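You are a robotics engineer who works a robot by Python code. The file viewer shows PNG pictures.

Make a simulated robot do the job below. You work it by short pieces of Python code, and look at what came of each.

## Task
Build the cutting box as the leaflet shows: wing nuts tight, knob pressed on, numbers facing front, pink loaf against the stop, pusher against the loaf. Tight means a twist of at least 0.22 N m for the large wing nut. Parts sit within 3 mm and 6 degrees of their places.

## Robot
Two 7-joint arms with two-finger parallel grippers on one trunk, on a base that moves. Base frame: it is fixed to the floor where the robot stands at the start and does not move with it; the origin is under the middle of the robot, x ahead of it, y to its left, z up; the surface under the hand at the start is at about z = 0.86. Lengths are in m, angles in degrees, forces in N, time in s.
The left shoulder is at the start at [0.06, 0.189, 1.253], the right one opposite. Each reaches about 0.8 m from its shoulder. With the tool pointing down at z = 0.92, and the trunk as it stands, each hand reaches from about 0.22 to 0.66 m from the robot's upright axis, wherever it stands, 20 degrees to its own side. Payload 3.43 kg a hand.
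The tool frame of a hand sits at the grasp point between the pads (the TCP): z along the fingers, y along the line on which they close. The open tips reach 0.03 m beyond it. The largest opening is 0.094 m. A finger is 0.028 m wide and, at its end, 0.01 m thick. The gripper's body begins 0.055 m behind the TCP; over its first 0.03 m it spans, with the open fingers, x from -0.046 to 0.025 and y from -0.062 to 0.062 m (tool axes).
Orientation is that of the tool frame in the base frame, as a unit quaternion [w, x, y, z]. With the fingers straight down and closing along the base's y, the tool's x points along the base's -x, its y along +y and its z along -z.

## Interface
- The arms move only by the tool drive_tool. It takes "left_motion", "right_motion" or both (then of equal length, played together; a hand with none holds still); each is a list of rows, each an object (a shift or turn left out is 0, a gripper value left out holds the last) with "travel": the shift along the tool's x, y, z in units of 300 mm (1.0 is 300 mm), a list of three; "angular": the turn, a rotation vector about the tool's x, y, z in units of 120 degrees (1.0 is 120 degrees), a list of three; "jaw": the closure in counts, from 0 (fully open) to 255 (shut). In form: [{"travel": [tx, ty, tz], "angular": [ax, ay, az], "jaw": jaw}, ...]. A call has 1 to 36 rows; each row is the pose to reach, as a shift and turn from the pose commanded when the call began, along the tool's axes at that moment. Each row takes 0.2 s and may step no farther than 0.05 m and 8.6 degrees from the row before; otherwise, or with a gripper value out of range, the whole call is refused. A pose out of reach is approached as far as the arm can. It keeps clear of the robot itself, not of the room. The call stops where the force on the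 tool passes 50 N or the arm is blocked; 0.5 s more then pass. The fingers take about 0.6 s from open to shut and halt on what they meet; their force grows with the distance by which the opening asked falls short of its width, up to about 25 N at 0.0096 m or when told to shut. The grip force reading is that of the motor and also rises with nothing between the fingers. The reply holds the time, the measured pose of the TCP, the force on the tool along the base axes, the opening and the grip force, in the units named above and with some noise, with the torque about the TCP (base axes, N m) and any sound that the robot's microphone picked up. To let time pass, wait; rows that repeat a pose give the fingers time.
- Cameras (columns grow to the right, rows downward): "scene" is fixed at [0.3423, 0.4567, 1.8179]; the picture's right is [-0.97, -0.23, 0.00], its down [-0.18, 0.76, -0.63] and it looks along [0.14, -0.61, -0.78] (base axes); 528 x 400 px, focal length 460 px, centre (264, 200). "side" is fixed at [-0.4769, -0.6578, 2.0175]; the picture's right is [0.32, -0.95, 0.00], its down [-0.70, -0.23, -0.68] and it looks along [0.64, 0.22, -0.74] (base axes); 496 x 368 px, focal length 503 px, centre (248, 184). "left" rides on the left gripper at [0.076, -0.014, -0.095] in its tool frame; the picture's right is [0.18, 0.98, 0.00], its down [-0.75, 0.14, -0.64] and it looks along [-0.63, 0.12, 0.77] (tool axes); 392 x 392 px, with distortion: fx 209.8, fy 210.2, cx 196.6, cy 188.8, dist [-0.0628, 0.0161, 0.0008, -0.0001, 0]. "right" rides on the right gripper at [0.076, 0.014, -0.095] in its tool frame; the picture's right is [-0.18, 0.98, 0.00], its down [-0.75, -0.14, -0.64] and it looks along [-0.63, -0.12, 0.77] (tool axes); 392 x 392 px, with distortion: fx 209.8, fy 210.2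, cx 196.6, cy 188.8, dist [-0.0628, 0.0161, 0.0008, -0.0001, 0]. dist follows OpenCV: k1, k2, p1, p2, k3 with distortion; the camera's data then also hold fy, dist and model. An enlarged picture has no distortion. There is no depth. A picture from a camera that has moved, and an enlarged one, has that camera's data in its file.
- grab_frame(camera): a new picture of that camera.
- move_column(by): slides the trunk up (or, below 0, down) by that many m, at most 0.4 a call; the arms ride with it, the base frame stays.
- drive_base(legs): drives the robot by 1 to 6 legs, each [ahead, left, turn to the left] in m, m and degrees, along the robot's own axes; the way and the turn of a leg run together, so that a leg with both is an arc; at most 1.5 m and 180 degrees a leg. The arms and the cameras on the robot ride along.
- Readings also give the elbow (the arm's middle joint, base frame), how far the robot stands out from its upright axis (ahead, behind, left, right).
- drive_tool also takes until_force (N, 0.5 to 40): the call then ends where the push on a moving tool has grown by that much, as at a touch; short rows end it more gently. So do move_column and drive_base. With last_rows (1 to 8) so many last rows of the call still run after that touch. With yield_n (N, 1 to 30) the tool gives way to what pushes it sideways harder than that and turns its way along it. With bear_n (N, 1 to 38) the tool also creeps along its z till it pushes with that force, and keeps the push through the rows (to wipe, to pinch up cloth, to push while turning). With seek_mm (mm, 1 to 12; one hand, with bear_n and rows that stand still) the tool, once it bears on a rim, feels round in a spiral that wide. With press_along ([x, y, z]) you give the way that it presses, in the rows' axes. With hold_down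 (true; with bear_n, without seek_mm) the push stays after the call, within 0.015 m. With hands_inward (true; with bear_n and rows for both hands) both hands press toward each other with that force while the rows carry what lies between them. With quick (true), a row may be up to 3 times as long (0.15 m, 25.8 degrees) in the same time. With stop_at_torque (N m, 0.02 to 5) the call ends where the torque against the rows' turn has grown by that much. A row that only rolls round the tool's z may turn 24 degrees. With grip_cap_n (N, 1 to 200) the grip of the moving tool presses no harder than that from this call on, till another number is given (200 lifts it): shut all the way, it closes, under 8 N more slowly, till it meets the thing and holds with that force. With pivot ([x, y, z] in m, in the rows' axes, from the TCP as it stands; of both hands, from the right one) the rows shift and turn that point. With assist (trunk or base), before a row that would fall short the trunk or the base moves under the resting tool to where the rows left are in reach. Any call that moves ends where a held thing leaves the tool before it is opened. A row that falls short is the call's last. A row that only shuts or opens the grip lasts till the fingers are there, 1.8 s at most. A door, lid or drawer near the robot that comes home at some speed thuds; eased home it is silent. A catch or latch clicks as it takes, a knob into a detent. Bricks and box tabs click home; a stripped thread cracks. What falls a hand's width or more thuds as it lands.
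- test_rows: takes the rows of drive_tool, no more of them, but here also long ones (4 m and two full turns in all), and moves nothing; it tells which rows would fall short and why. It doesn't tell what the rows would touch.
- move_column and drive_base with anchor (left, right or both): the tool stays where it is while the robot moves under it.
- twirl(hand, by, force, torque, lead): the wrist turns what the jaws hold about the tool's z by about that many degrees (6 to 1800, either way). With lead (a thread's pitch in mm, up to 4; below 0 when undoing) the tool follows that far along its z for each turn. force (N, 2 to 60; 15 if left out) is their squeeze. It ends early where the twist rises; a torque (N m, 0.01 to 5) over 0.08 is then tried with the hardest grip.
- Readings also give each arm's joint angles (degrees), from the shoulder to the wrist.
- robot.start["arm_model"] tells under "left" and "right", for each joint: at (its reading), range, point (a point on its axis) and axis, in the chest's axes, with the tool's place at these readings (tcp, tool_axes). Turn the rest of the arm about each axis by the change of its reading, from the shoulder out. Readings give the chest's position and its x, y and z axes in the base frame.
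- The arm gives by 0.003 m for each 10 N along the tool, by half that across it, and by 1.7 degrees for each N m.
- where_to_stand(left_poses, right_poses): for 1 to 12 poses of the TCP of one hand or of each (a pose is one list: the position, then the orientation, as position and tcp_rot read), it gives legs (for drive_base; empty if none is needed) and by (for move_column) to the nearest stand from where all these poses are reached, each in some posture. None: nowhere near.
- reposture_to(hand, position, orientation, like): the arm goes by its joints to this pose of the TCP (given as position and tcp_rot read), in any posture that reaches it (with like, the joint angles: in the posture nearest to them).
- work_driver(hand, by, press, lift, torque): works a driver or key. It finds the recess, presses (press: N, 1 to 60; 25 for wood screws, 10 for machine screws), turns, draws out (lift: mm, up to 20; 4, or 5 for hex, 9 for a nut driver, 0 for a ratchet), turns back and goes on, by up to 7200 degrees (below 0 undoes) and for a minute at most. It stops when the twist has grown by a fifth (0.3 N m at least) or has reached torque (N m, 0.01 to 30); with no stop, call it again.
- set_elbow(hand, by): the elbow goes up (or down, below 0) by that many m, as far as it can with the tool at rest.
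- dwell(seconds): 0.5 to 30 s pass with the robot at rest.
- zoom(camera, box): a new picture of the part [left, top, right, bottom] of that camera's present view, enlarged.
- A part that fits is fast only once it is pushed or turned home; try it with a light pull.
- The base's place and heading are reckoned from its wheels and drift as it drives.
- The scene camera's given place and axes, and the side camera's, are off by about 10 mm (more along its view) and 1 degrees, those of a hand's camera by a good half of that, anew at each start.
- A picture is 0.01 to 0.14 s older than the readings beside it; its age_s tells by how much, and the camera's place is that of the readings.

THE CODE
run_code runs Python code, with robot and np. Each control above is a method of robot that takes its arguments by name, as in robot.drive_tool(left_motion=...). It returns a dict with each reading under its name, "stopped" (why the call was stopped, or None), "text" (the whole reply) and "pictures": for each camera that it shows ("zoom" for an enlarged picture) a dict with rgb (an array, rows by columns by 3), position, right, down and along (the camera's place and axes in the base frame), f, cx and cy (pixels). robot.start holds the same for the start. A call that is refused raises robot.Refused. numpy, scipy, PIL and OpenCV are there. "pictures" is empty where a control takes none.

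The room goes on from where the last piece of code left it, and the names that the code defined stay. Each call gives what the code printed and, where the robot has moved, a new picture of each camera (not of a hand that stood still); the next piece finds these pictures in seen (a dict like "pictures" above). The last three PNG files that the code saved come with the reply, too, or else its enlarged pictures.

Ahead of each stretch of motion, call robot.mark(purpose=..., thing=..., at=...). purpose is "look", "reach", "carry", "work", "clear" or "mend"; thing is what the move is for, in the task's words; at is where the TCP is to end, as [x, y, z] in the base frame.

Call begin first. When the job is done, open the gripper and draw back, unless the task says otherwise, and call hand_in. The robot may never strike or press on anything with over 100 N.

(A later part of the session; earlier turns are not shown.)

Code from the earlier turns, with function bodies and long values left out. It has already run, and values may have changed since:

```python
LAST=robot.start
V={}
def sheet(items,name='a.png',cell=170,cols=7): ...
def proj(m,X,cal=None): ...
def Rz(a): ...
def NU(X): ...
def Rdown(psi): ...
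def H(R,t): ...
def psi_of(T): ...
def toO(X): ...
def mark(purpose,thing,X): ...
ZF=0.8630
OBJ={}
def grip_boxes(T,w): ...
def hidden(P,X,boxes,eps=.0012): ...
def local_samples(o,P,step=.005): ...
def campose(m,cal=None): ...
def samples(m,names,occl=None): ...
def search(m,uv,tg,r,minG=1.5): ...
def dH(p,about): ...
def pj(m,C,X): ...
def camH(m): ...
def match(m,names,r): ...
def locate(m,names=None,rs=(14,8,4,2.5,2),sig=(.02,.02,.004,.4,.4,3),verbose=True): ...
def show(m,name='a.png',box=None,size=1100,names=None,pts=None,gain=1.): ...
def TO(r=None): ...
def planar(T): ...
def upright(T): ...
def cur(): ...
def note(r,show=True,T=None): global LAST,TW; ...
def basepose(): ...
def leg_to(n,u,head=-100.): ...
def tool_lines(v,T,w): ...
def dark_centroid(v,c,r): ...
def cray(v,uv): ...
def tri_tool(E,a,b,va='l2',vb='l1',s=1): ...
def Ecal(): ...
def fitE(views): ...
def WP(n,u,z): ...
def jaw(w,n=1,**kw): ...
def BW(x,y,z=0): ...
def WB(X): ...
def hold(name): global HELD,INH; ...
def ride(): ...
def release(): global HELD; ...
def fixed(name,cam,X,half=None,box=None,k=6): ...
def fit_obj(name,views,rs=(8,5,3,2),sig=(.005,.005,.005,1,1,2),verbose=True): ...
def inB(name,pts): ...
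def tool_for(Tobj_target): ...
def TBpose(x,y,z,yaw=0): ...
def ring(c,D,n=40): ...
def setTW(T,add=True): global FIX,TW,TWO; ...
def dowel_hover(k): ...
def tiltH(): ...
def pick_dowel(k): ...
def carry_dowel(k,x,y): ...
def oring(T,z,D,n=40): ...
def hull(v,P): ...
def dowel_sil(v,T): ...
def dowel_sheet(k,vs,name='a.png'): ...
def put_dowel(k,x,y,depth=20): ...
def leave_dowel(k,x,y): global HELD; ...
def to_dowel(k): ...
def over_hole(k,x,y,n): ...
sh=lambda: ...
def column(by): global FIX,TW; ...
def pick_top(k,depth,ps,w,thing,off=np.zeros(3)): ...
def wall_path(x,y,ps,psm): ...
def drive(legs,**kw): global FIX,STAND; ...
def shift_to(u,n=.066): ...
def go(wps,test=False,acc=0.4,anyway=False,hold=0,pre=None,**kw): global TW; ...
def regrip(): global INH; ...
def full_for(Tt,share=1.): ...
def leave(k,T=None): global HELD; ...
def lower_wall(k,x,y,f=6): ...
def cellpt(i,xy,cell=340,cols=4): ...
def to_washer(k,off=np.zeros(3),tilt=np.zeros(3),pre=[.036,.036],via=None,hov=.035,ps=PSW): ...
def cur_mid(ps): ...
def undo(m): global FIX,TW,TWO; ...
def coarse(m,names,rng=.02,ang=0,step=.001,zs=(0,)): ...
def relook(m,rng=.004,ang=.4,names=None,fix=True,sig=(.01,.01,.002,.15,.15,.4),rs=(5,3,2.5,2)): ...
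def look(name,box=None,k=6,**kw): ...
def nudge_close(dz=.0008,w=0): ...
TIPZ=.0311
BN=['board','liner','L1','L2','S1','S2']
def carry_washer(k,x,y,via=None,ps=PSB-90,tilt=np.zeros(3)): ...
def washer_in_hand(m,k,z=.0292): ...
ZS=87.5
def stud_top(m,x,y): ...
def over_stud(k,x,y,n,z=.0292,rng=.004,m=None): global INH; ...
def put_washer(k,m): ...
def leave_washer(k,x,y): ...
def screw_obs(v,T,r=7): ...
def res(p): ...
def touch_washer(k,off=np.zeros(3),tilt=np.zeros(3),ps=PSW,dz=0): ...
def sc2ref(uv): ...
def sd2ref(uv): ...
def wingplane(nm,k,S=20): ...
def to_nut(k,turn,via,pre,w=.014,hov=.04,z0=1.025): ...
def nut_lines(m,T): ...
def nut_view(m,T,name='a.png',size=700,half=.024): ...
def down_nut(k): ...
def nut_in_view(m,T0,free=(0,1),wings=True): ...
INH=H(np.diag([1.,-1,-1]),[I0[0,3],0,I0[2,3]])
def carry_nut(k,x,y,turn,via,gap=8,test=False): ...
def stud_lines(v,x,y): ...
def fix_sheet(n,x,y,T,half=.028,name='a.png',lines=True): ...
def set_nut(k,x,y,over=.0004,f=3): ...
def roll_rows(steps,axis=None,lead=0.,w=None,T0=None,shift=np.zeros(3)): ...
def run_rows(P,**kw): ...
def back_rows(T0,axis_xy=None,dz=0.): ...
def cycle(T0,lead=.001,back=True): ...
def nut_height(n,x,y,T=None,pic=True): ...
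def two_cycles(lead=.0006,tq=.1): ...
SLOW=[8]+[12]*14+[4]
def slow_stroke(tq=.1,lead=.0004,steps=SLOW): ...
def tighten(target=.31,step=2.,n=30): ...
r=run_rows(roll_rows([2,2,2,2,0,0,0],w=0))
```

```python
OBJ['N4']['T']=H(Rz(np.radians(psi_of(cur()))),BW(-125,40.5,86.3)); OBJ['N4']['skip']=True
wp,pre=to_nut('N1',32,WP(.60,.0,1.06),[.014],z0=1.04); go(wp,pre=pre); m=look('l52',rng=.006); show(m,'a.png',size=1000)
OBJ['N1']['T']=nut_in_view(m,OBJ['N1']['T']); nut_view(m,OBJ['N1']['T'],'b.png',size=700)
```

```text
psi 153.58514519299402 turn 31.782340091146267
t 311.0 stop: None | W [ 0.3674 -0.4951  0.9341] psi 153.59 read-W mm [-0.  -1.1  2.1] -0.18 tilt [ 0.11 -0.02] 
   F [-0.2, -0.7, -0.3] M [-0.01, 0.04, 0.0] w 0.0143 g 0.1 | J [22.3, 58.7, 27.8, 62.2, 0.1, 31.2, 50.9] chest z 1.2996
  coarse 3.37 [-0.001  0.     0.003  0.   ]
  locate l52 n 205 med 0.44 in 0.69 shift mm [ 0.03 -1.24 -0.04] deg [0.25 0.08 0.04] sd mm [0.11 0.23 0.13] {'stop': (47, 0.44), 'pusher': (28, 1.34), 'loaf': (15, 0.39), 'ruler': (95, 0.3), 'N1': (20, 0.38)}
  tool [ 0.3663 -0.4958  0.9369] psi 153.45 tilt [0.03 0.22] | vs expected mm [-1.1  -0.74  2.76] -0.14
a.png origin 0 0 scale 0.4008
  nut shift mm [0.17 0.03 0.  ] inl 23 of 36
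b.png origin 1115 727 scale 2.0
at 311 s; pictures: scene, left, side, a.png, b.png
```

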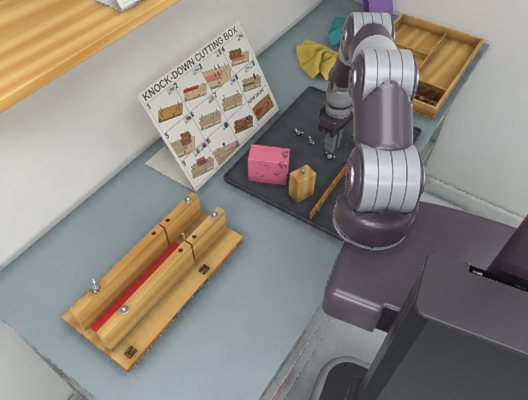

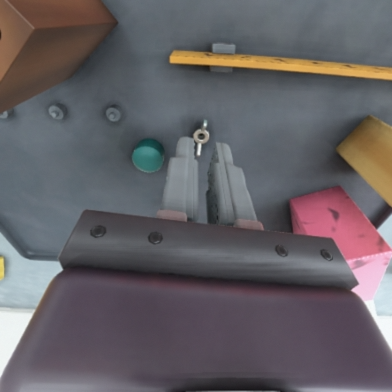

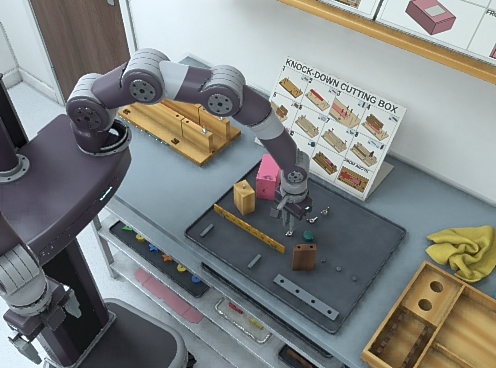

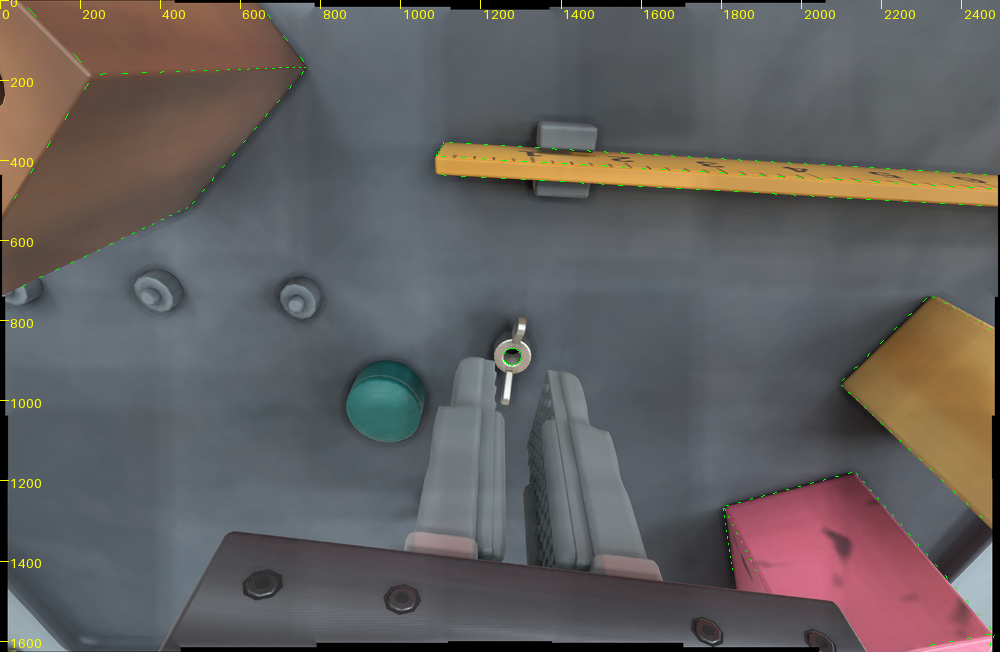

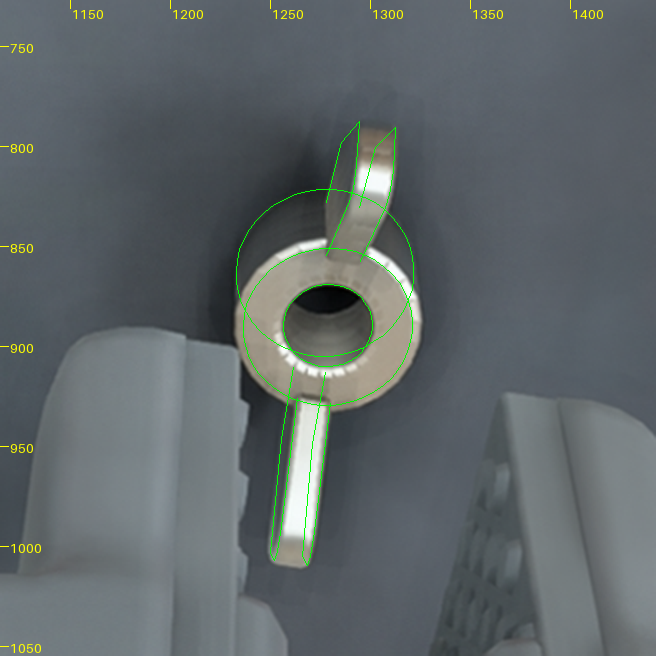

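```python
def take_nut(k,n):
    global INH
    down_nut(k); m=look(f'l{n}',rng=.002); Tn=nut_in_view(m,OBJ[k]['T']); I0=np.linalg.inv(m['T'])@Tn; print('  nut in tool',(I0[:3,3]*1000).round(2)); nut_view(m,Tn,size=800)
    assert 31.7<I0[2,3]*1000<35 and abs(I0[0,3])<.002
    r=jaw(0); hold(k); INH=H(np.diag([1.,-1,-1]),[I0[0,3],0,I0[2,3]]); ride(); return m
NH=.0115
m=take_nut('N1',53)
```

```text
t 312.1 stop: None | W [ 0.3676 -0.4951  0.9056] psi 153.59 read-W mm [1.  0.2 0.4] -0.20 tilt [ 0.11 -0.02] 
   F [-0.6, -0.4, -0.4] M [0.01, 0.0, -0.01] w 0.0143 g 0.0 | J [22.5, 64.2, 27.3, 58.5, 0.1, 29.9, 50.7] chest z 1.2996
  coarse 3.37 [0.0005 0.001  0.     0.    ]
  locate l53 n 144 med 0.43 in 0.74 shift mm [-0.17  0.07  0.27] deg [-0.19 -0.03  0.07] sd mm [0.11 0.16 0.11] {'stop': (36, 0.5), 'pusher': (17, 0.55), 'loaf': (19, 0.88), 'ruler': (59, 0.35), 'N1': (13, 0.92)}
  tool [ 0.368  -0.4942  0.906 ] psi 153.45 tilt [ 0.14 -0.22] | vs expected mm [0.4  0.82 0.37] -0.13
  nut shift mm [-0.04 -0.01  0.  ] inl 23 of 36
  nut in tool [ 0.15 -0.86 33.95]
a.png origin 1082 802 scale 2.0
t 312.6 stop: None | W [ 0.368  -0.4942  0.906 ] psi 153.57 read-W mm [-0.   0.3 -0.1] -0.20 tilt [ 0.13 -0.5 ] 
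   F [0.3, 1.0, 0.1] M [0.0, 0.01, 0.03] w 0.002 g 24.6 | J [22.5, 63.8, 27.7, 58.9, 0.1, 29.0, 50.7] chest z 1.2996
in hand [-0.0032 -0.9143 33.9463]
at 313 s; pictures: scene, left, side, a.png
```

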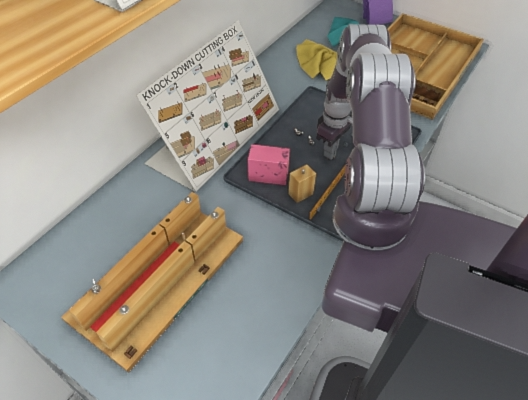

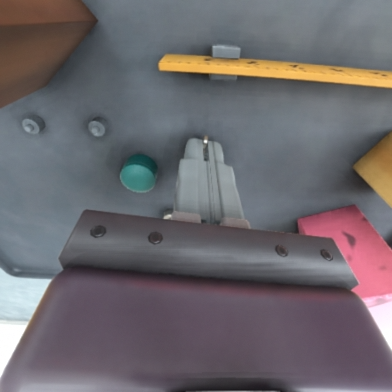

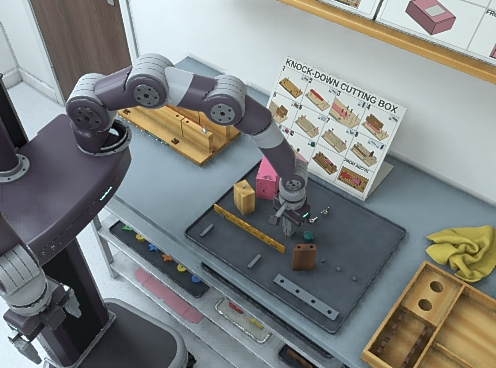

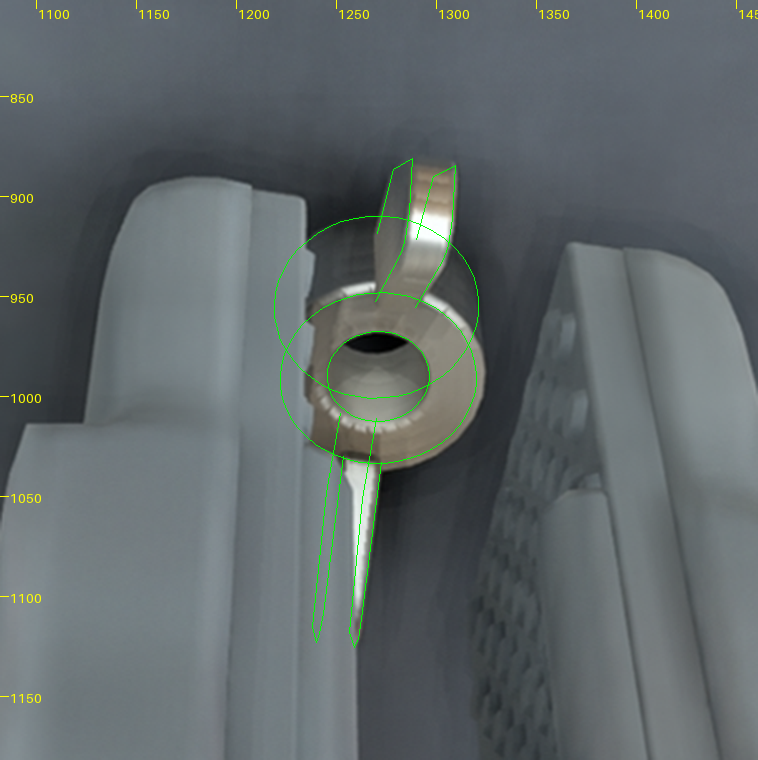

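```python
def carry_nut(k,x,y,turn,via,gap=7,test=False):
    p0=cur()[:3,3]; ps=psi_of(cur())+turn; R=Rdown(ps); t=BW(x,y,ZS+9+gap)-R@INH[:3,3]; mark('carry','wing nut',BW(x,y,ZS+9)-R@INH[:3,3])
    return go([dict(p=p0+[0,0,.03],v=.5,b=.008),dict(p=np.r_[p0[:2],1.03],b=.03,psi=0,turn=turn*.1),dict(p=via,b=.1,psi=0,turn=turn*.45),dict(p=t+[0,0,.035],psi=0,turn=turn*.42,b=.02),dict(p=t,v=.5,psi=0,turn=turn*.03)],test=test)
carry_nut('N1',-125,-40.5,197,WP(.57,.02,1.07),test=True)
carry_nut('N1',-125,-40.5,197,WP(.57,.02,1.07))
m=look('l54',names=BN,rng=.006); print('nut hub top over board',WB(OBJ['N1']['T'][:3,3]).round(2)); show(m,'b.png',size=1000); fix_sheet(54,-125,-40.5,OBJ['N1']['T'])
```

```text
29 rows: every row is in reach
t 319.6 stop: None | W [0.7067 0.1281 1.0191] psi -9.43 read-W mm [ 0.2  0.9 -2.7] -0.08 tilt [ 0.21 -0.24] 
   F [-0.3, -0.1, 0.2] M [0.01, -0.01, 0.0] w 0.0021 g 25.3 | J [120.8, 46.9, 26.8, 69.4, 0.4, 36.6, 149.3] chest z 1.299
  coarse 3.29 [ 0.0005  0.0005 -0.003   0.    ]
  locate l54 n 594 med 0.50 in 0.75 shift mm [ 0.75  0.02 -0.02] deg [0.09 0.14 0.02] sd mm [0.09 0.15 0.1 ] {'board': (83, 0.21), 'liner': (185, 0.94), 'L1': (68, 0.51), 'L2': (180, 0.27), 'S1': (1, 1.73), 'S2': (77, 0.53)}
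  tool [0.7077 0.1287 1.0163] psi -9.48 tilt [ 0.07 -0.16] | vs expected mm [ 0.99  0.64 -2.83] -0.06
nut hub top over board [-125.87  -39.73  100.67]
b.png origin 0 0 scale 0.4008
at 320 s; pictures: scene, left, side, b.png, a.png
```

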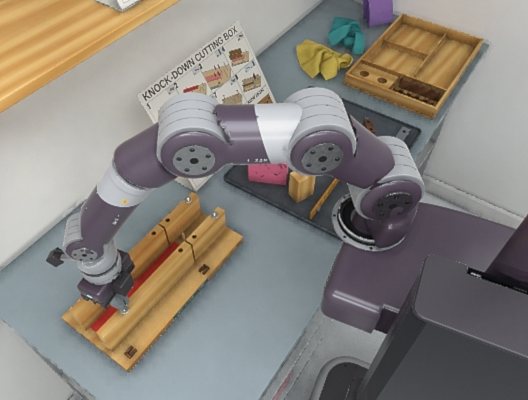

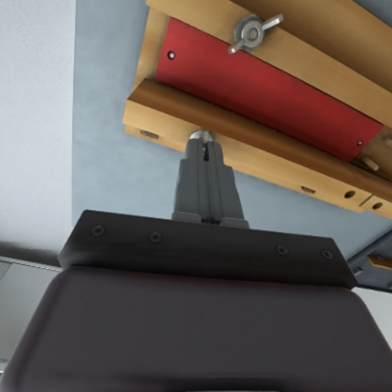

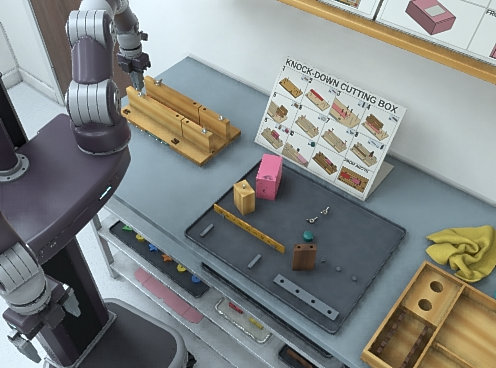

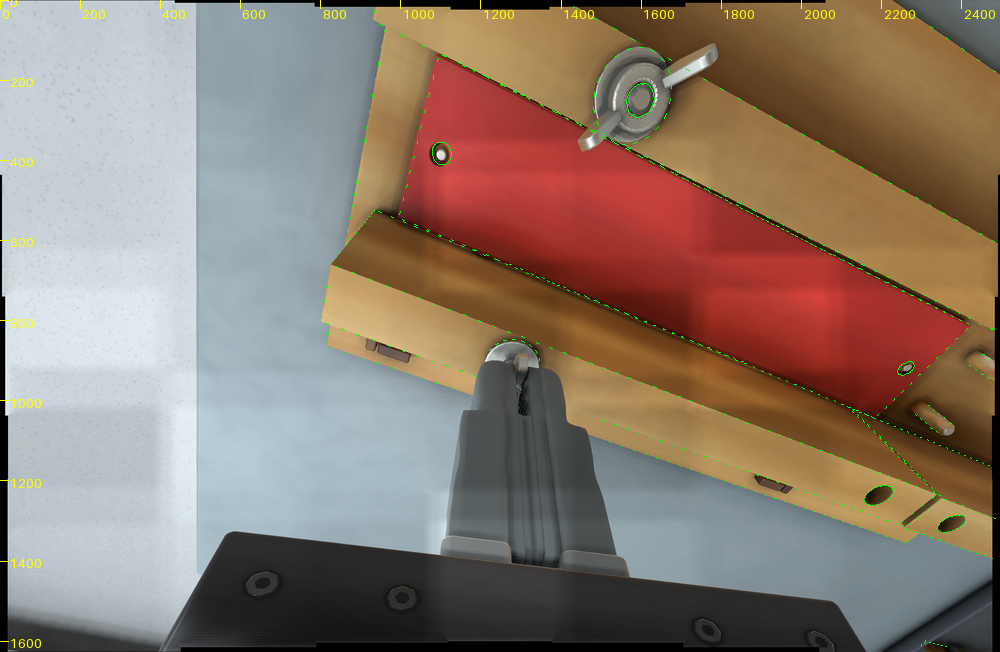

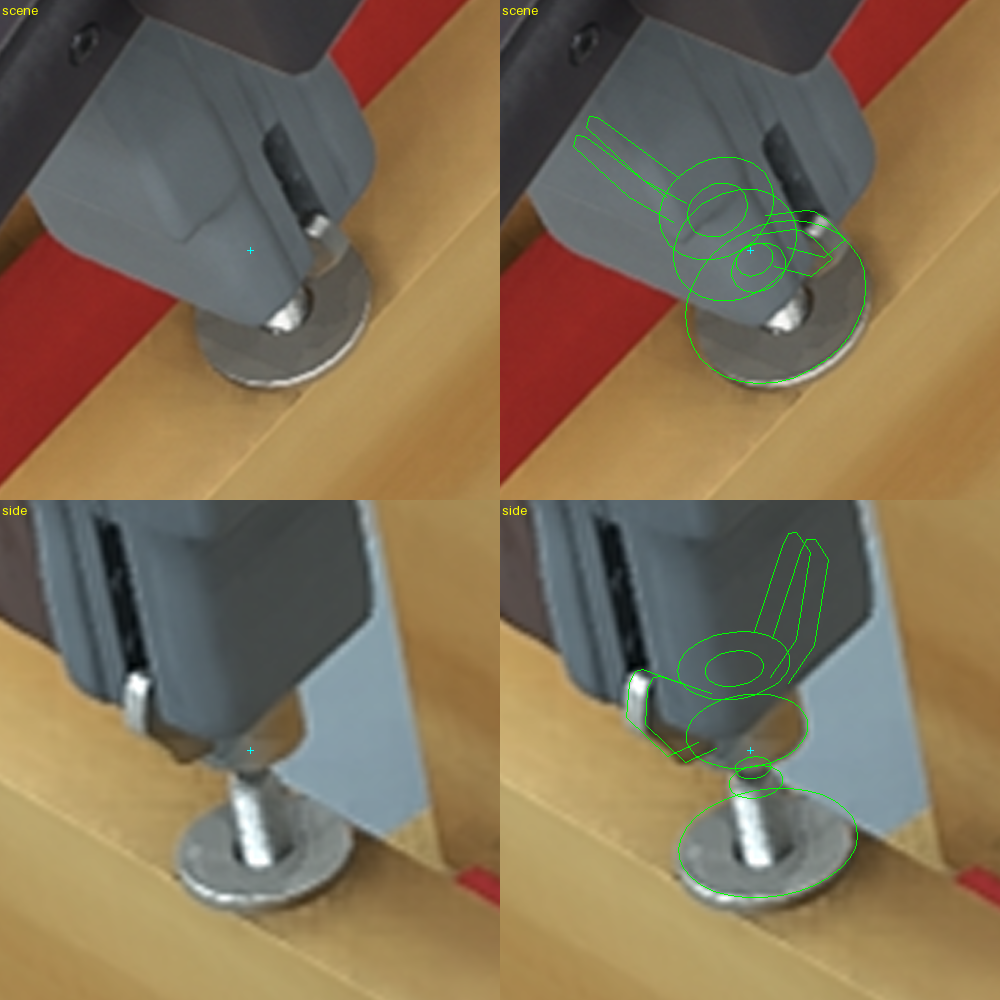

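```python
def set_nut(k,x,y,n,f=3):
    d=BW(x,y,ZS+9)-OBJ[k]['T'][:3,3]; p=cur()[:3,3]+d
    r=go([dict(p=p+[0,0,.002],b=.0008,v=.07),dict(p=p+[0,0,-.008],v=.04)],until_force=f)
    m=look(f'l{n}',names=BN,rng=.002,fix=False); print('  nut hub top over board',WB(OBJ[k]['T'][:3,3]).round(2)); fix_sheet(n,x,y,OBJ[k]['T']); return m
m=set_nut('N1',-125,-40.5,55)
```

```text
t 321.6 stop: None | W [0.7066 0.1282 1.0055] psi -9.44 read-W mm [-0.6 -0.1 -0. ] -0.08 tilt [ 0.1  -0.24] 
   F [-0.8, -1.0, 0.7] M [-0.01, 0.03, 0.04] w 0.0021 g 25.3 | J [120.8, 48.3, 27.0, 68.8, 0.4, 35.7, 149.4] chest z 1.299
    ["stopped in row 7 (left hand): the force on the tool changed by as much as was asked; the commanded pose now lies on the row's line, as far along as the tool got"]
  coarse 3.39 [0. 0. 0. 0.]
  locate l55 n 565 med 0.46 in 0.76 shift mm [ 0.42 -0.    0.01] deg [0.05 0.1  0.  ] sd mm [0.08 0.14 0.1 ] {'board': (77, 0.15), 'liner': (177, 0.89), 'L1': (61, 0.4), 'L2': (179, 0.27), 'S2': (71, 0.49)}
  tool [0.7069 0.1283 1.0056] psi -9.52 tilt [-0.   -0.19] | vs expected mm [0.23 0.08 0.15] -0.08
  nut hub top over board [-125.12  -40.35   90.03]
at 322 s; pictures: scene, left, side, a.png
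```

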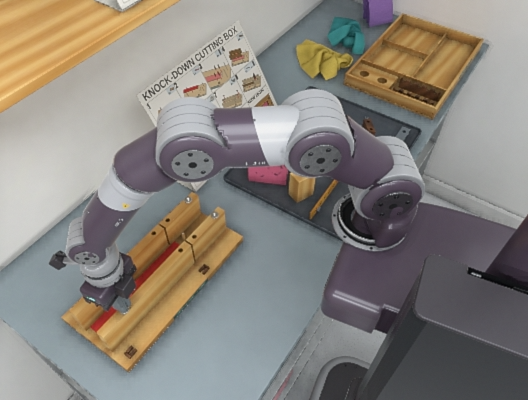

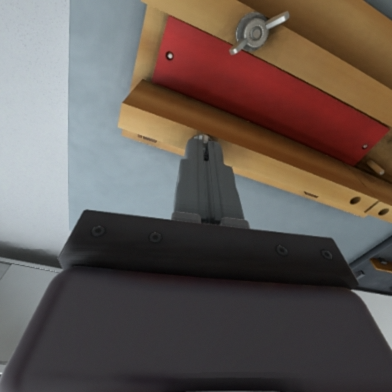

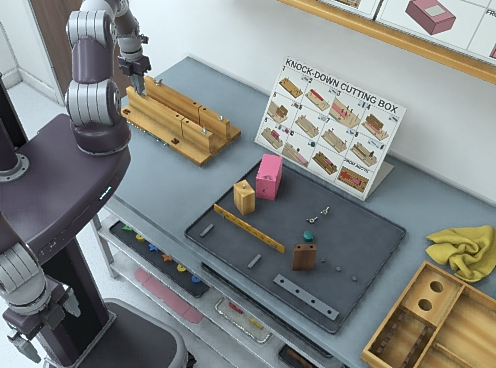

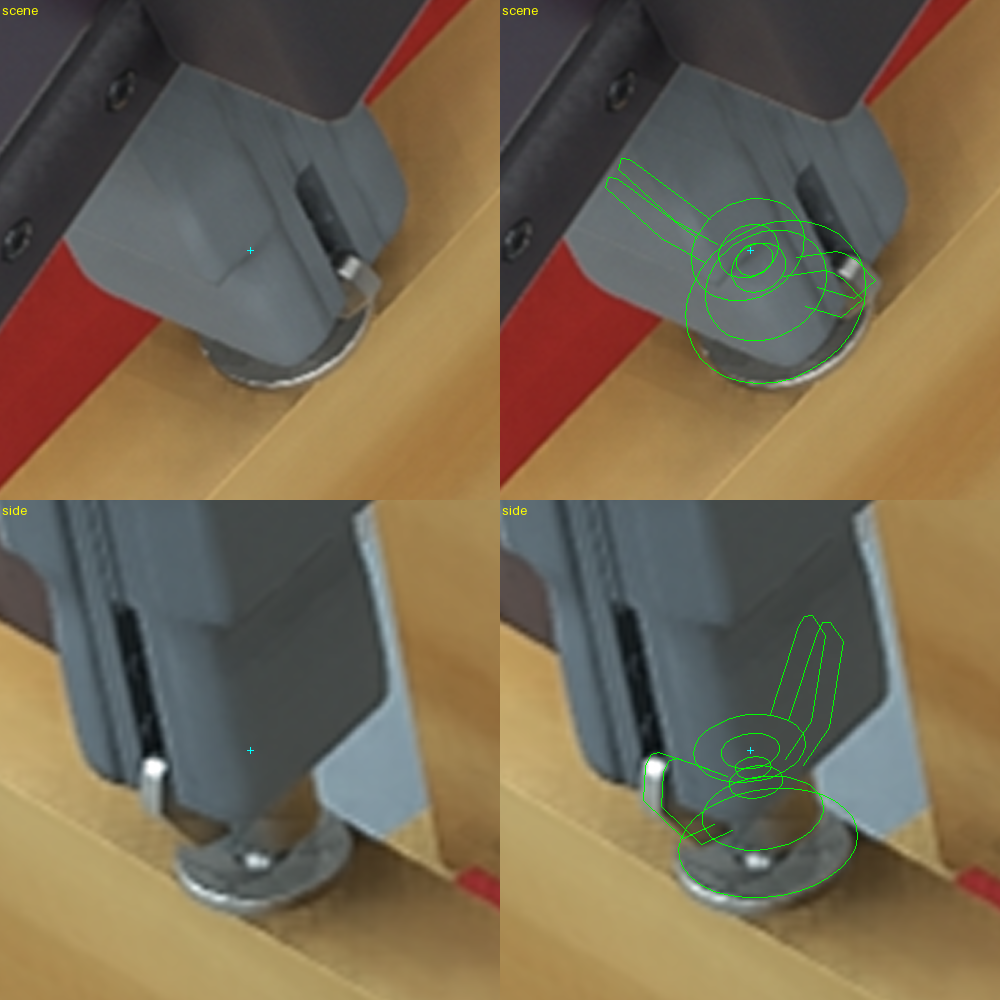

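```python
v=fixed('sd55b','side',BW(-125,-40.5,90)); its=[]
for nm in['sd54','sd55','sd55b','sc54','sc55']:
    v=V[nm]; c=proj(v,BW(-125,-40.5,78)); P,R=campose(v); h=.016*v['f']/((BW(-125,-40.5,78)-P)@R[:,2]); its.append((v,nm,c,h,[]))
sheet(its,'a.png',cell=400,cols=3)
```

```text
at 322 s; pictures: a.png
```

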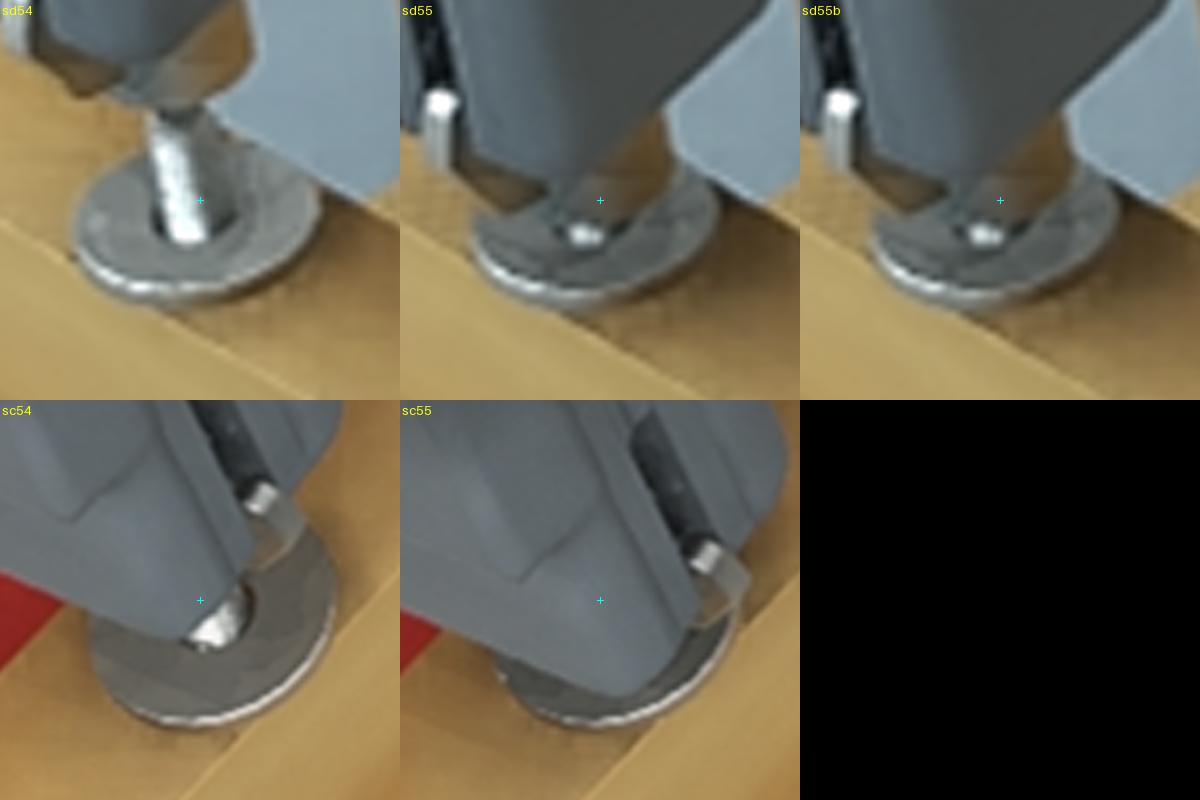

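```python
def start_nut(k,x,y,m,n,deg=290):
    setTW(m['T']); ride(); mark('work','wing nut',cur()[:3,3]-[0,0,.003]); h0=WB(OBJ[k]['T'][:3,3])[2]
    nn=int(np.ceil((deg-38)/20)); P=roll_rows([0,8,14]+[(deg-38)/nn]*nn+[11,5,0],axis=OBJ[k]['T'][:3,3])
    r=run_rows(P,bear_n=3,stop_at_torque=.12)
    m=look(f'l{n}',names=BN,rng=.003); print('  hub top',h0,'->',WB(OBJ[k]['T'][:3,3]).round(2)); return r,m
r,m=start_nut('N1',-125,-40.5,m,56)
```

```text
t 325.8 stop: None | W [0.7069 0.1281 1.0041] psi 60.55 read-W mm [ 0.4 -0.3  0. ] -0.19 tilt [-0.14 -0.22] 
   F [0.1, -0.4, 3.4] M [0.06, -0.05, 0.04] w 0.0021 g 24.8 | J [120.6, 48.6, 27.3, 68.1, 0.2, 36.2, -140.4] chest z 1.2991
  coarse 3.37 [0. 0. 0. 0.]
  locate l56 n 365 med 0.46 in 0.81 shift mm [-0.34  0.1   0.52] deg [-0.01  0.02  0.17] sd mm [0.11 0.14 0.12] {'board': (148, 0.32), 'liner': (46, 1.5), 'L1': (110, 0.49), 'L2': (61, 0.31)}
  tool [0.7068 0.1281 1.0047] psi 60.53 tilt [-0.16 -0.23] | vs expected mm [-0.14  0.01  0.55] -0.02
  hub top 90.03180376531428 -> [-125.02  -40.56   89.08]
at 326 s; pictures: scene, left, side, 2589_zoom.png, 2590_zoom.png, 2591_zoom.png
```

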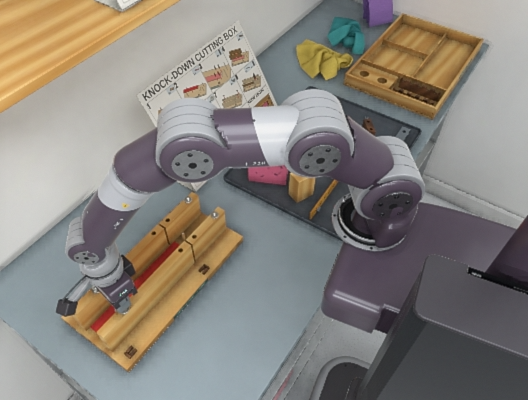

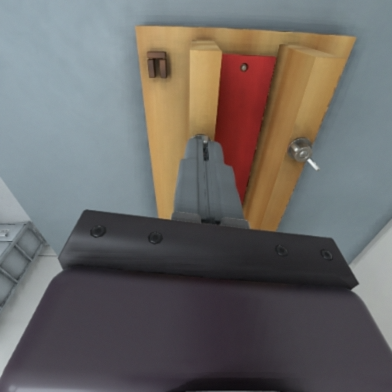

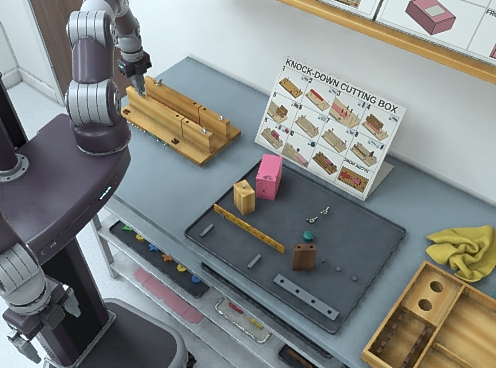

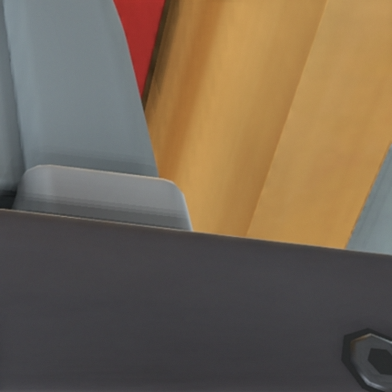

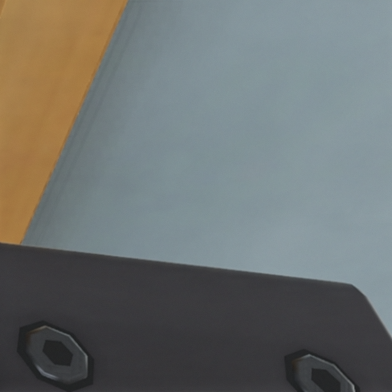

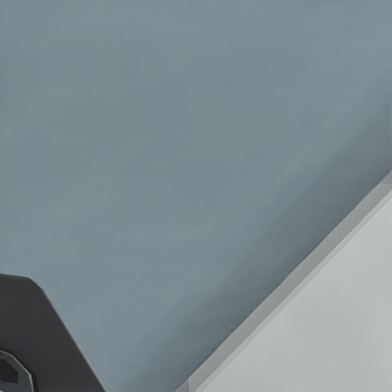

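```python
def first_back(k,x,y,n,dz=.0005):
    leave(k); OBJ[k]['skip']=True; run_rows(back_rows(cur(),BW(x,y,0)[:2],dz)); return nut_height(n,x,y)
m=first_back('N1',-125,-40.5,57); tz=WB(m['T'][:3,3])[2]-31.1
assert 90.2<tz<92
r=two_cycles(lead=(tz-89.3)/2000); m=nut_height(58,-125,-40.5,pic=False)
if not r['stopped']: r=two_cycles(lead=(tz-89.3)/2000); m=nut_height(59,-125,-40.5)
```

```text
t 328.2 stop: None | W [0.7068 0.1281 1.0052] psi -119.45 read-W mm [-0.2  0.  -1. ] 0.06 tilt [ 0.06 -0.1 ] 
   F [-0.3, 0.5, -0.5] M [0.0, -0.02, -0.03] w 0.0423 g 0.0 | J [120.6, 48.4, 27.3, 68.4, 0.1, 35.7, 39.9] chest z 1.299
  coarse 3.21 [-0.0005  0.     -0.002  -0.4   ]
  locate l57 n 202 med 0.28 in 0.89 shift mm [-0.13 -0.86  0.56] deg [0.05 0.04 0.06] sd mm [0.15 0.39 0.11] {'board': (47, 0.25), 'liner': (12, 1.26), 'L1': (82, 0.74), 'L2': (61, 0.25)}
  tool [0.7062 0.1276 1.0038] psi -119.73 tilt [ 0.02 -0.05] | vs expected mm [-0.65 -0.47 -1.38] -0.27
  stud top [-125.08  -40.48   87.5 ] dia 4.00 q 0.08 used
  hub top about 89.7 tips [-124.33  -40.94   91.04]
a.png origin 1084 815 scale 2.0
t 337.1 stop: None | W [0.7068 0.1281 1.0043] psi -119.45 read-W mm [0.3 0.3 0.2] 0.48 tilt [-0.23 -0.28] 
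   F [0.6, -0.6, -0.5] M [0.03, -0.04, -0.01] w 0.0423 g 0.1 | J [120.6, 48.7, 27.3, 67.9, 0.3, 36.3, 40.1] chest z 1.299
  coarse 3.4 [ 0.     -0.0005 -0.001   0.    ]
  locate l58 n 255 med 0.47 in 0.78 shift mm [-0.38 -0.3   0.45] deg [ 0.04 -0.04 -0.06] sd mm [0.15 0.38 0.11] {'board': (46, 0.26), 'liner': (61, 1.19), 'L1': (85, 0.53), 'L2': (63, 0.25)}
  tool [0.7066 0.1273 1.0038] psi -119.03 tilt [-0.19 -0.24] | vs expected mm [-0.22 -0.75 -0.47] 0.42
  stud top [-125.03  -40.46   87.5 ] dia 4.01 q 0.07 used
  hub top about 88.7 tips [-124.22  -40.44   91.08]
t 346.0 stop: None | W [0.7068 0.1281 1.0034] psi -119.45 read-W mm [ 0.2  1.5 -0.8] 0.38 tilt [ 0.02 -0.26] 
   F [-0.2, 0.1, 0.6] M [0.03, 0.03, -0.03] w 0.0423 g 0.1 | J [120.7, 48.7, 27.6, 67.8, 0.3, 35.8, 39.9] chest z 1.299
  coarse 3.34 [ 0.      0.0005 -0.001   0.    ]
  locate l59 n 233 med 0.30 in 0.85 shift mm [-0.16 -0.36 -0.15] deg [ 0.07 -0.03 -0.02] sd mm [0.15 0.38 0.1 ] {'board': (47, 0.24), 'liner': (41, 0.74), 'L1': (82, 0.73), 'L2': (63, 0.25)}
  tool [0.7067 0.1283 1.0024] psi -119.10 tilt [ 0.05 -0.19] | vs expected mm [-0.07  0.25 -1.05] 0.35
  stud top [-125.09  -40.47   87.5 ] dia 4.01 q 0.05 used
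  hub top about 87.8 tips [-125.21  -40.66   89.63]
a.png origin 1087 807 scale 2.0
at 346 s; pictures: scene, left, side, a.png
```

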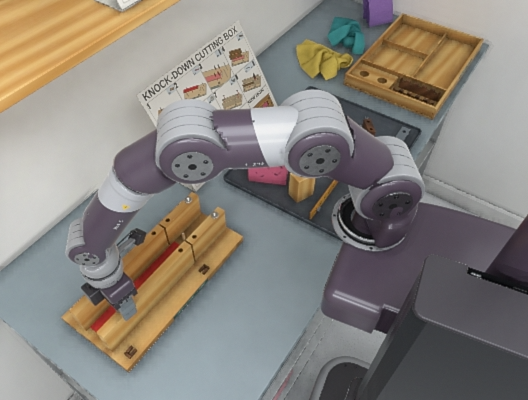

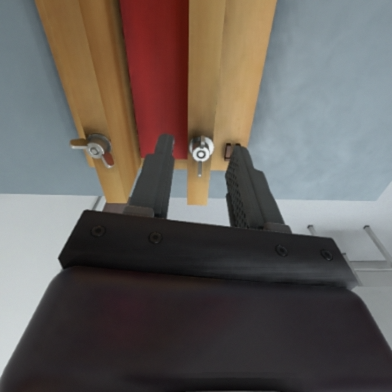

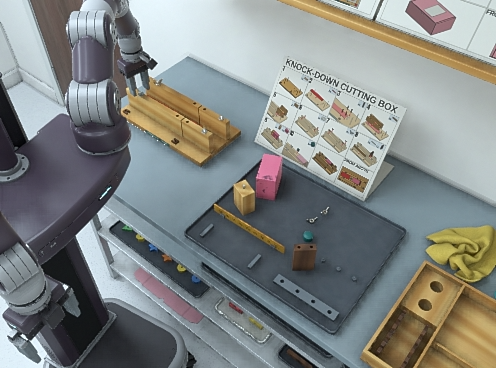

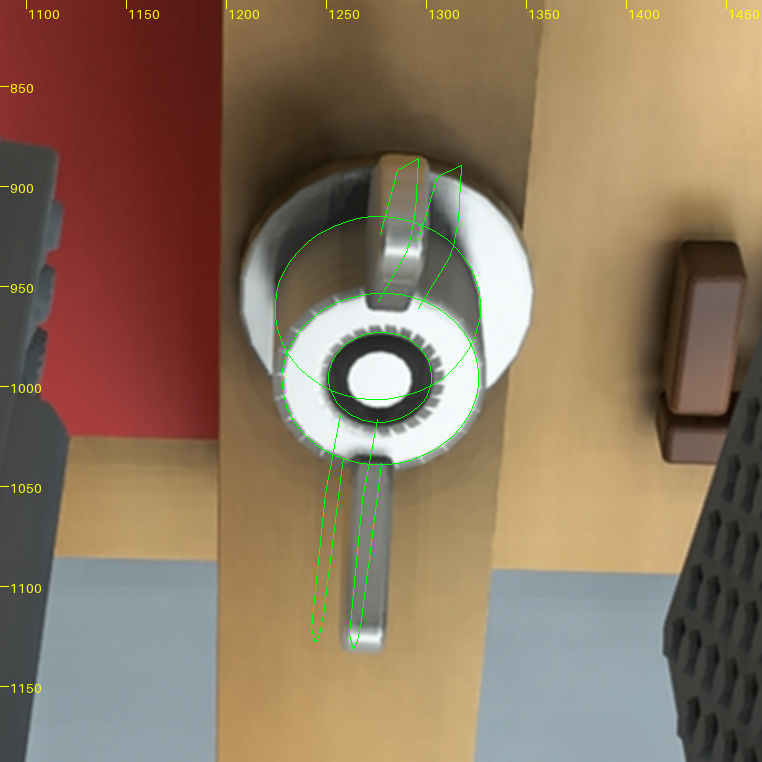

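```python
r=two_cycles(lead=.0004)
if not r['stopped']: r=slow_stroke(lead=0)
print(psi_of(cur()))
```

```text
t 354.9 stop: None | W [0.7068 0.1281 1.003 ] psi -119.45 read-W mm [0.1 1.1 1.2] 0.22 tilt [ 0.12 -0.2 ] 
   F [-0.6, -0.6, 0.1] M [0.01, -0.02, 0.02] w 0.0423 g 0.1 | J [120.7, 48.6, 27.7, 67.9, 0.4, 35.7, 39.8] chest z 1.299
t 357.3 stop: None | W [0.7068 0.1281 1.003 ] psi 173.34 read-W mm [-0.4  1.4  0.8] 0.00 tilt [-0.12 -0.22] 
   F [-1.3, 1.3, -0.3] M [0.07, -0.05, -0.06] w 0.0021 g 25.3 | J [120.6, 48.8, 27.6, 67.7, 0.1, 36.0, -27.3] chest z 1.299
    ['stopped in row 8 (left hand): the torque grew by the amount asked; the commanded pose is now the measured one']
   turned 67.20553038942597
173.34218714855763
at 357 s; pictures: scene, left, side
```

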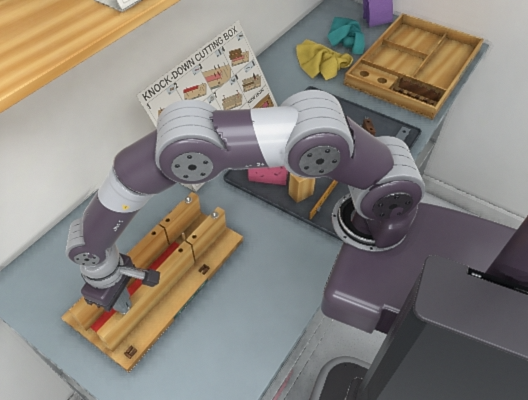

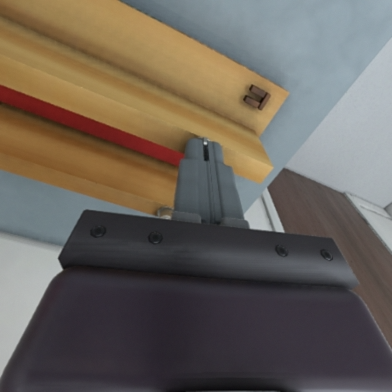

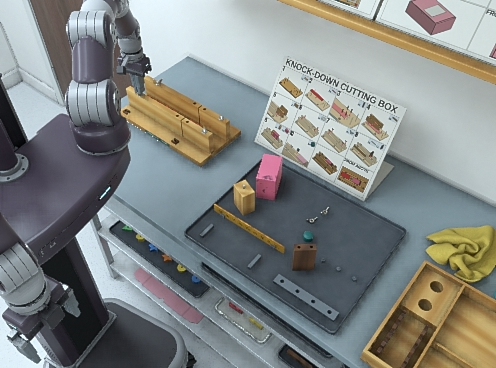

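```python
r=run_rows(roll_rows([4,6,6,6,6,6,5,3,0,0],w=0),stop_at_torque=.58)
```

```text
t 360.9 stop: None | W [0.7068 0.1281 1.003 ] psi 131.34 read-W mm [ 0.   1.6 -0.3] 1.06 tilt [-0.26 -0.02] 
   F [-2.3, 2.3, 1.3] M [-0.06, -0.15, 0.46] w 0.0021 g 25.5 | J [120.6, 49.0, 27.5, 67.5, 0.0, 36.3, -68.2] chest z 1.299
at 361 s; pictures: scene, left, side
```

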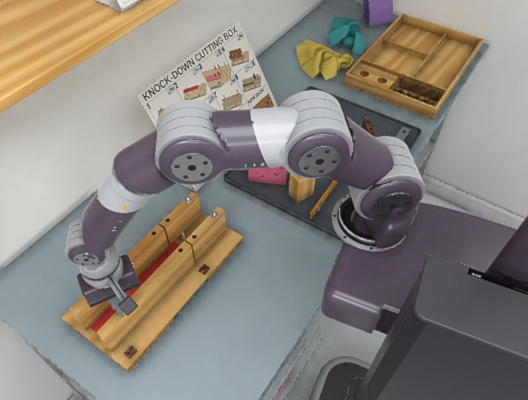

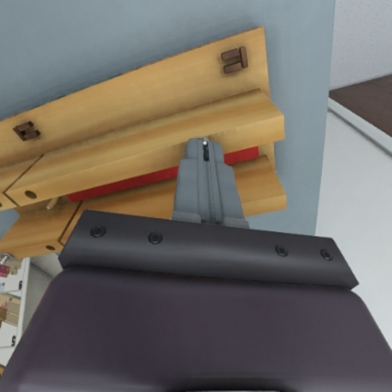

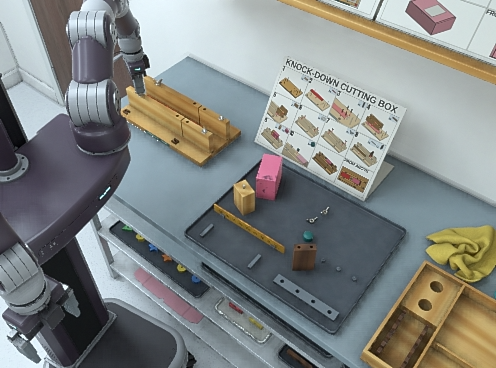

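```python
m=look('l60',names=BN,rng=.003,fix=False)
OBJ['N1']['T']=H(Rz(np.radians(psi_of(cur()))),BW(-125,-40.5,86.1)); OBJ['N1']['skip']=True
p0=cur()[:3,3]; mark('clear','wing nut',np.r_[p0[:2],1.045])
go([dict(p=np.r_[p0[:2],1.045],w=.014,v=.7)],pre=[.014])
mark('reach','wing nut',np.r_[OBJ['N2']['T'][:2,3],ZF+TIPZ+NH]); shift_to(.025); print(NU(cur()[:3,3]),sh())
```

```text
coarse 3.26 [-0.001   0.0005 -0.001   0.    ]
  locate l60 n 476 med 0.50 in 0.80 shift mm [ 0.43  0.78 -0.42] deg [-0.15  0.07 -0.02] sd mm [0.15 0.14 0.1 ] {'board': (117, 0.26), 'liner': (33, 0.75), 'L1': (51, 0.48), 'L2': (194, 0.5), 'S1': (39, 1.76), 'S2': (42, 0.75)}
  tool [0.7061 0.1291 1.0017] psi 132.38 tilt [-0.32 -0.17] | vs expected mm [-0.7   0.97 -1.37] 1.04
t 362.3 stop: None | W [0.7068 0.1281 1.045 ] psi 131.34 read-W mm [ 0.9  0.9 -0.2] 0.04 tilt [-0.3  -0.12] 
   F [0.0, 1.4, 0.2] M [0.02, 0.0, 0.0] w 0.0143 g 0.0 | J [120.7, 43.3, 26.5, 70.4, 0.0, 40.0, -69.3] chest z 1.299
t 363.9 stop: None | W [0.6866 0.0765 1.0456] psi 131.38 read-W mm [0. 0. 0.] 0.00 tilt [-0.41 -0.07] 
   F [0.6, 0.3, -0.5] M [0.02, 0.03, -0.02] w 0.0143 g 0.0 | J [120.7, 43.4, 26.5, 70.3, 0.0, 40.1, -69.3] chest z 1.3
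   base n,u,heading [   0.0664    0.0288 -100.1536]
[0.6191 0.3067] [ 0.25   -0.0882  1.2997]
at 364 s; pictures: scene, right, left, side, 2751_zoom.png, 2752_zoom.png, 2753_zoom.png
```

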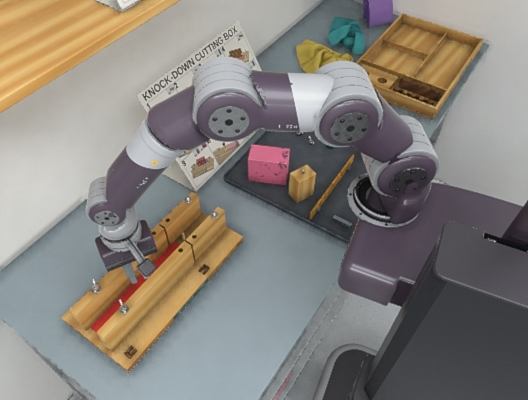

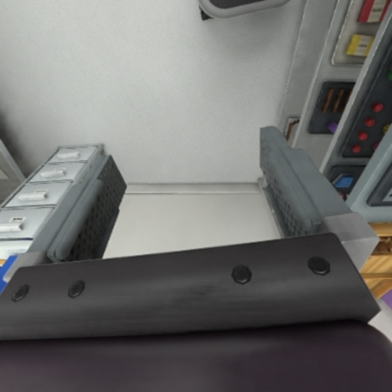

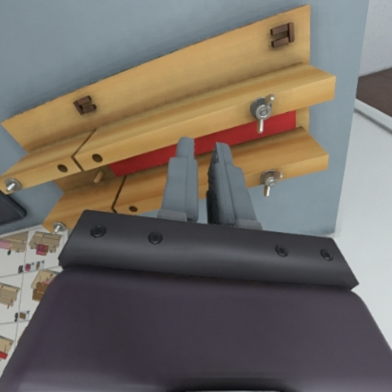

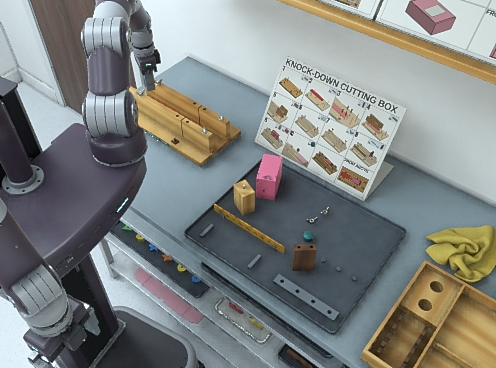

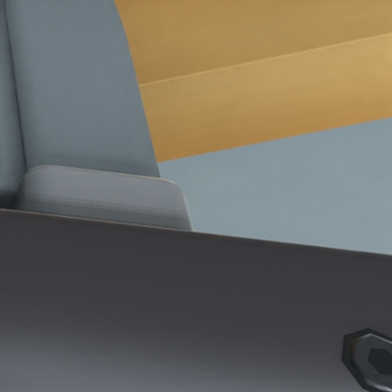

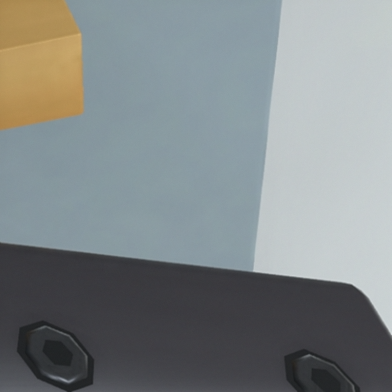

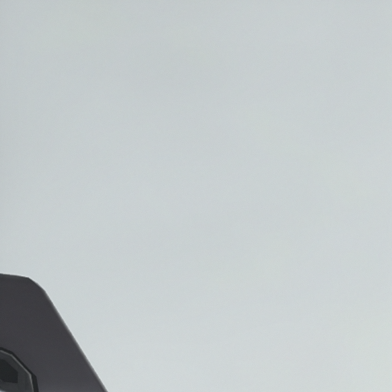

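```python
m=look('l61',names=BN,rng=.008)
v=fixed('sc61','scene',np.array([BW(-200,-100,0),BW(200,-100,0),BW(200,100,75),BW(-200,100,75)])); show(v,'b.png',size=1000,names=BN)
p0=cur()[:3,3]; c=OBJ['N2']['T'][:3,3]; ps=psi_of(OBJ['N2']['T'])+180
go([dict(p=WP(.605,-.05,1.055),psi=(ps+131)/2,b=.12),dict(p=np.r_[c[:2],1.02],psi=ps,b=.04),dict(p=np.r_[c[:2],ZF+TIPZ+.04],psi=ps,v=.7)])
m=look('l62',rng=.006); OBJ['N2']['T']=nut_in_view(m,OBJ['N2']['T']); show(m,'a.png',size=900); nut_view(m,OBJ['N2']['T'],'c.png',size=700)
```

```text
coarse 3.34 [-0.0007 -0.002  -0.001   0.    ]
  locate l61 n 664 med 0.49 in 0.80 shift mm [-0.5  -0.2   0.28] deg [ 0.06 -0.08 -0.01] sd mm [0.12 0.13 0.07] {'board': (162, 0.24), 'liner': (48, 0.76), 'L1': (92, 0.25), 'L2': (195, 0.49), 'S1': (54, 1.0), 'S2': (113, 0.76)}
  tool [0.6856 0.0744 1.0449] psi 131.37 tilt [-0.33 -0.01] | vs expected mm [-1.04 -2.09 -0.68] -0.01
b.png origin 0 0 scale 0.7634
t 368.8 stop: None | W [ 0.4312 -0.5433  0.9341] psi 123.18 read-W mm [0.3 0.5 3. ] 0.09 tilt [-0.26  0.  ] 
   F [-0.6, -0.1, 0.2] M [0.01, -0.01, -0.01] w 0.0143 g 0.1 | J [32.2, 63.1, 24.5, 56.8, 0.4, 35.7, 10.7] chest z 1.3
  coarse 3.04 [0.001  0.0015 0.003  0.    ]
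  locate l62 n 47 med 0.41 in 0.81 shift mm [-0.41 -0.43 -0.37] deg [ 0.04 -0.07  0.03] sd mm [0.27 0.33 0.14] {'stop': (10, 0.61), 'loaf': (20, 0.44), 'N2': (17, 0.21)}
  tool [ 0.432  -0.5422  0.9368] psi 123.30 tilt [-0.19  0.04] | vs expected mm [0.73 1.17 2.66] 0.12
  nut shift mm [ 0.05 -0.09  0.  ] inl 26 of 36
a.png origin 0 0 scale 0.3607
c.png origin 1100 724 scale 2.0
at 369 s; pictures: scene, left, side, b.png, a.png, c.png
```

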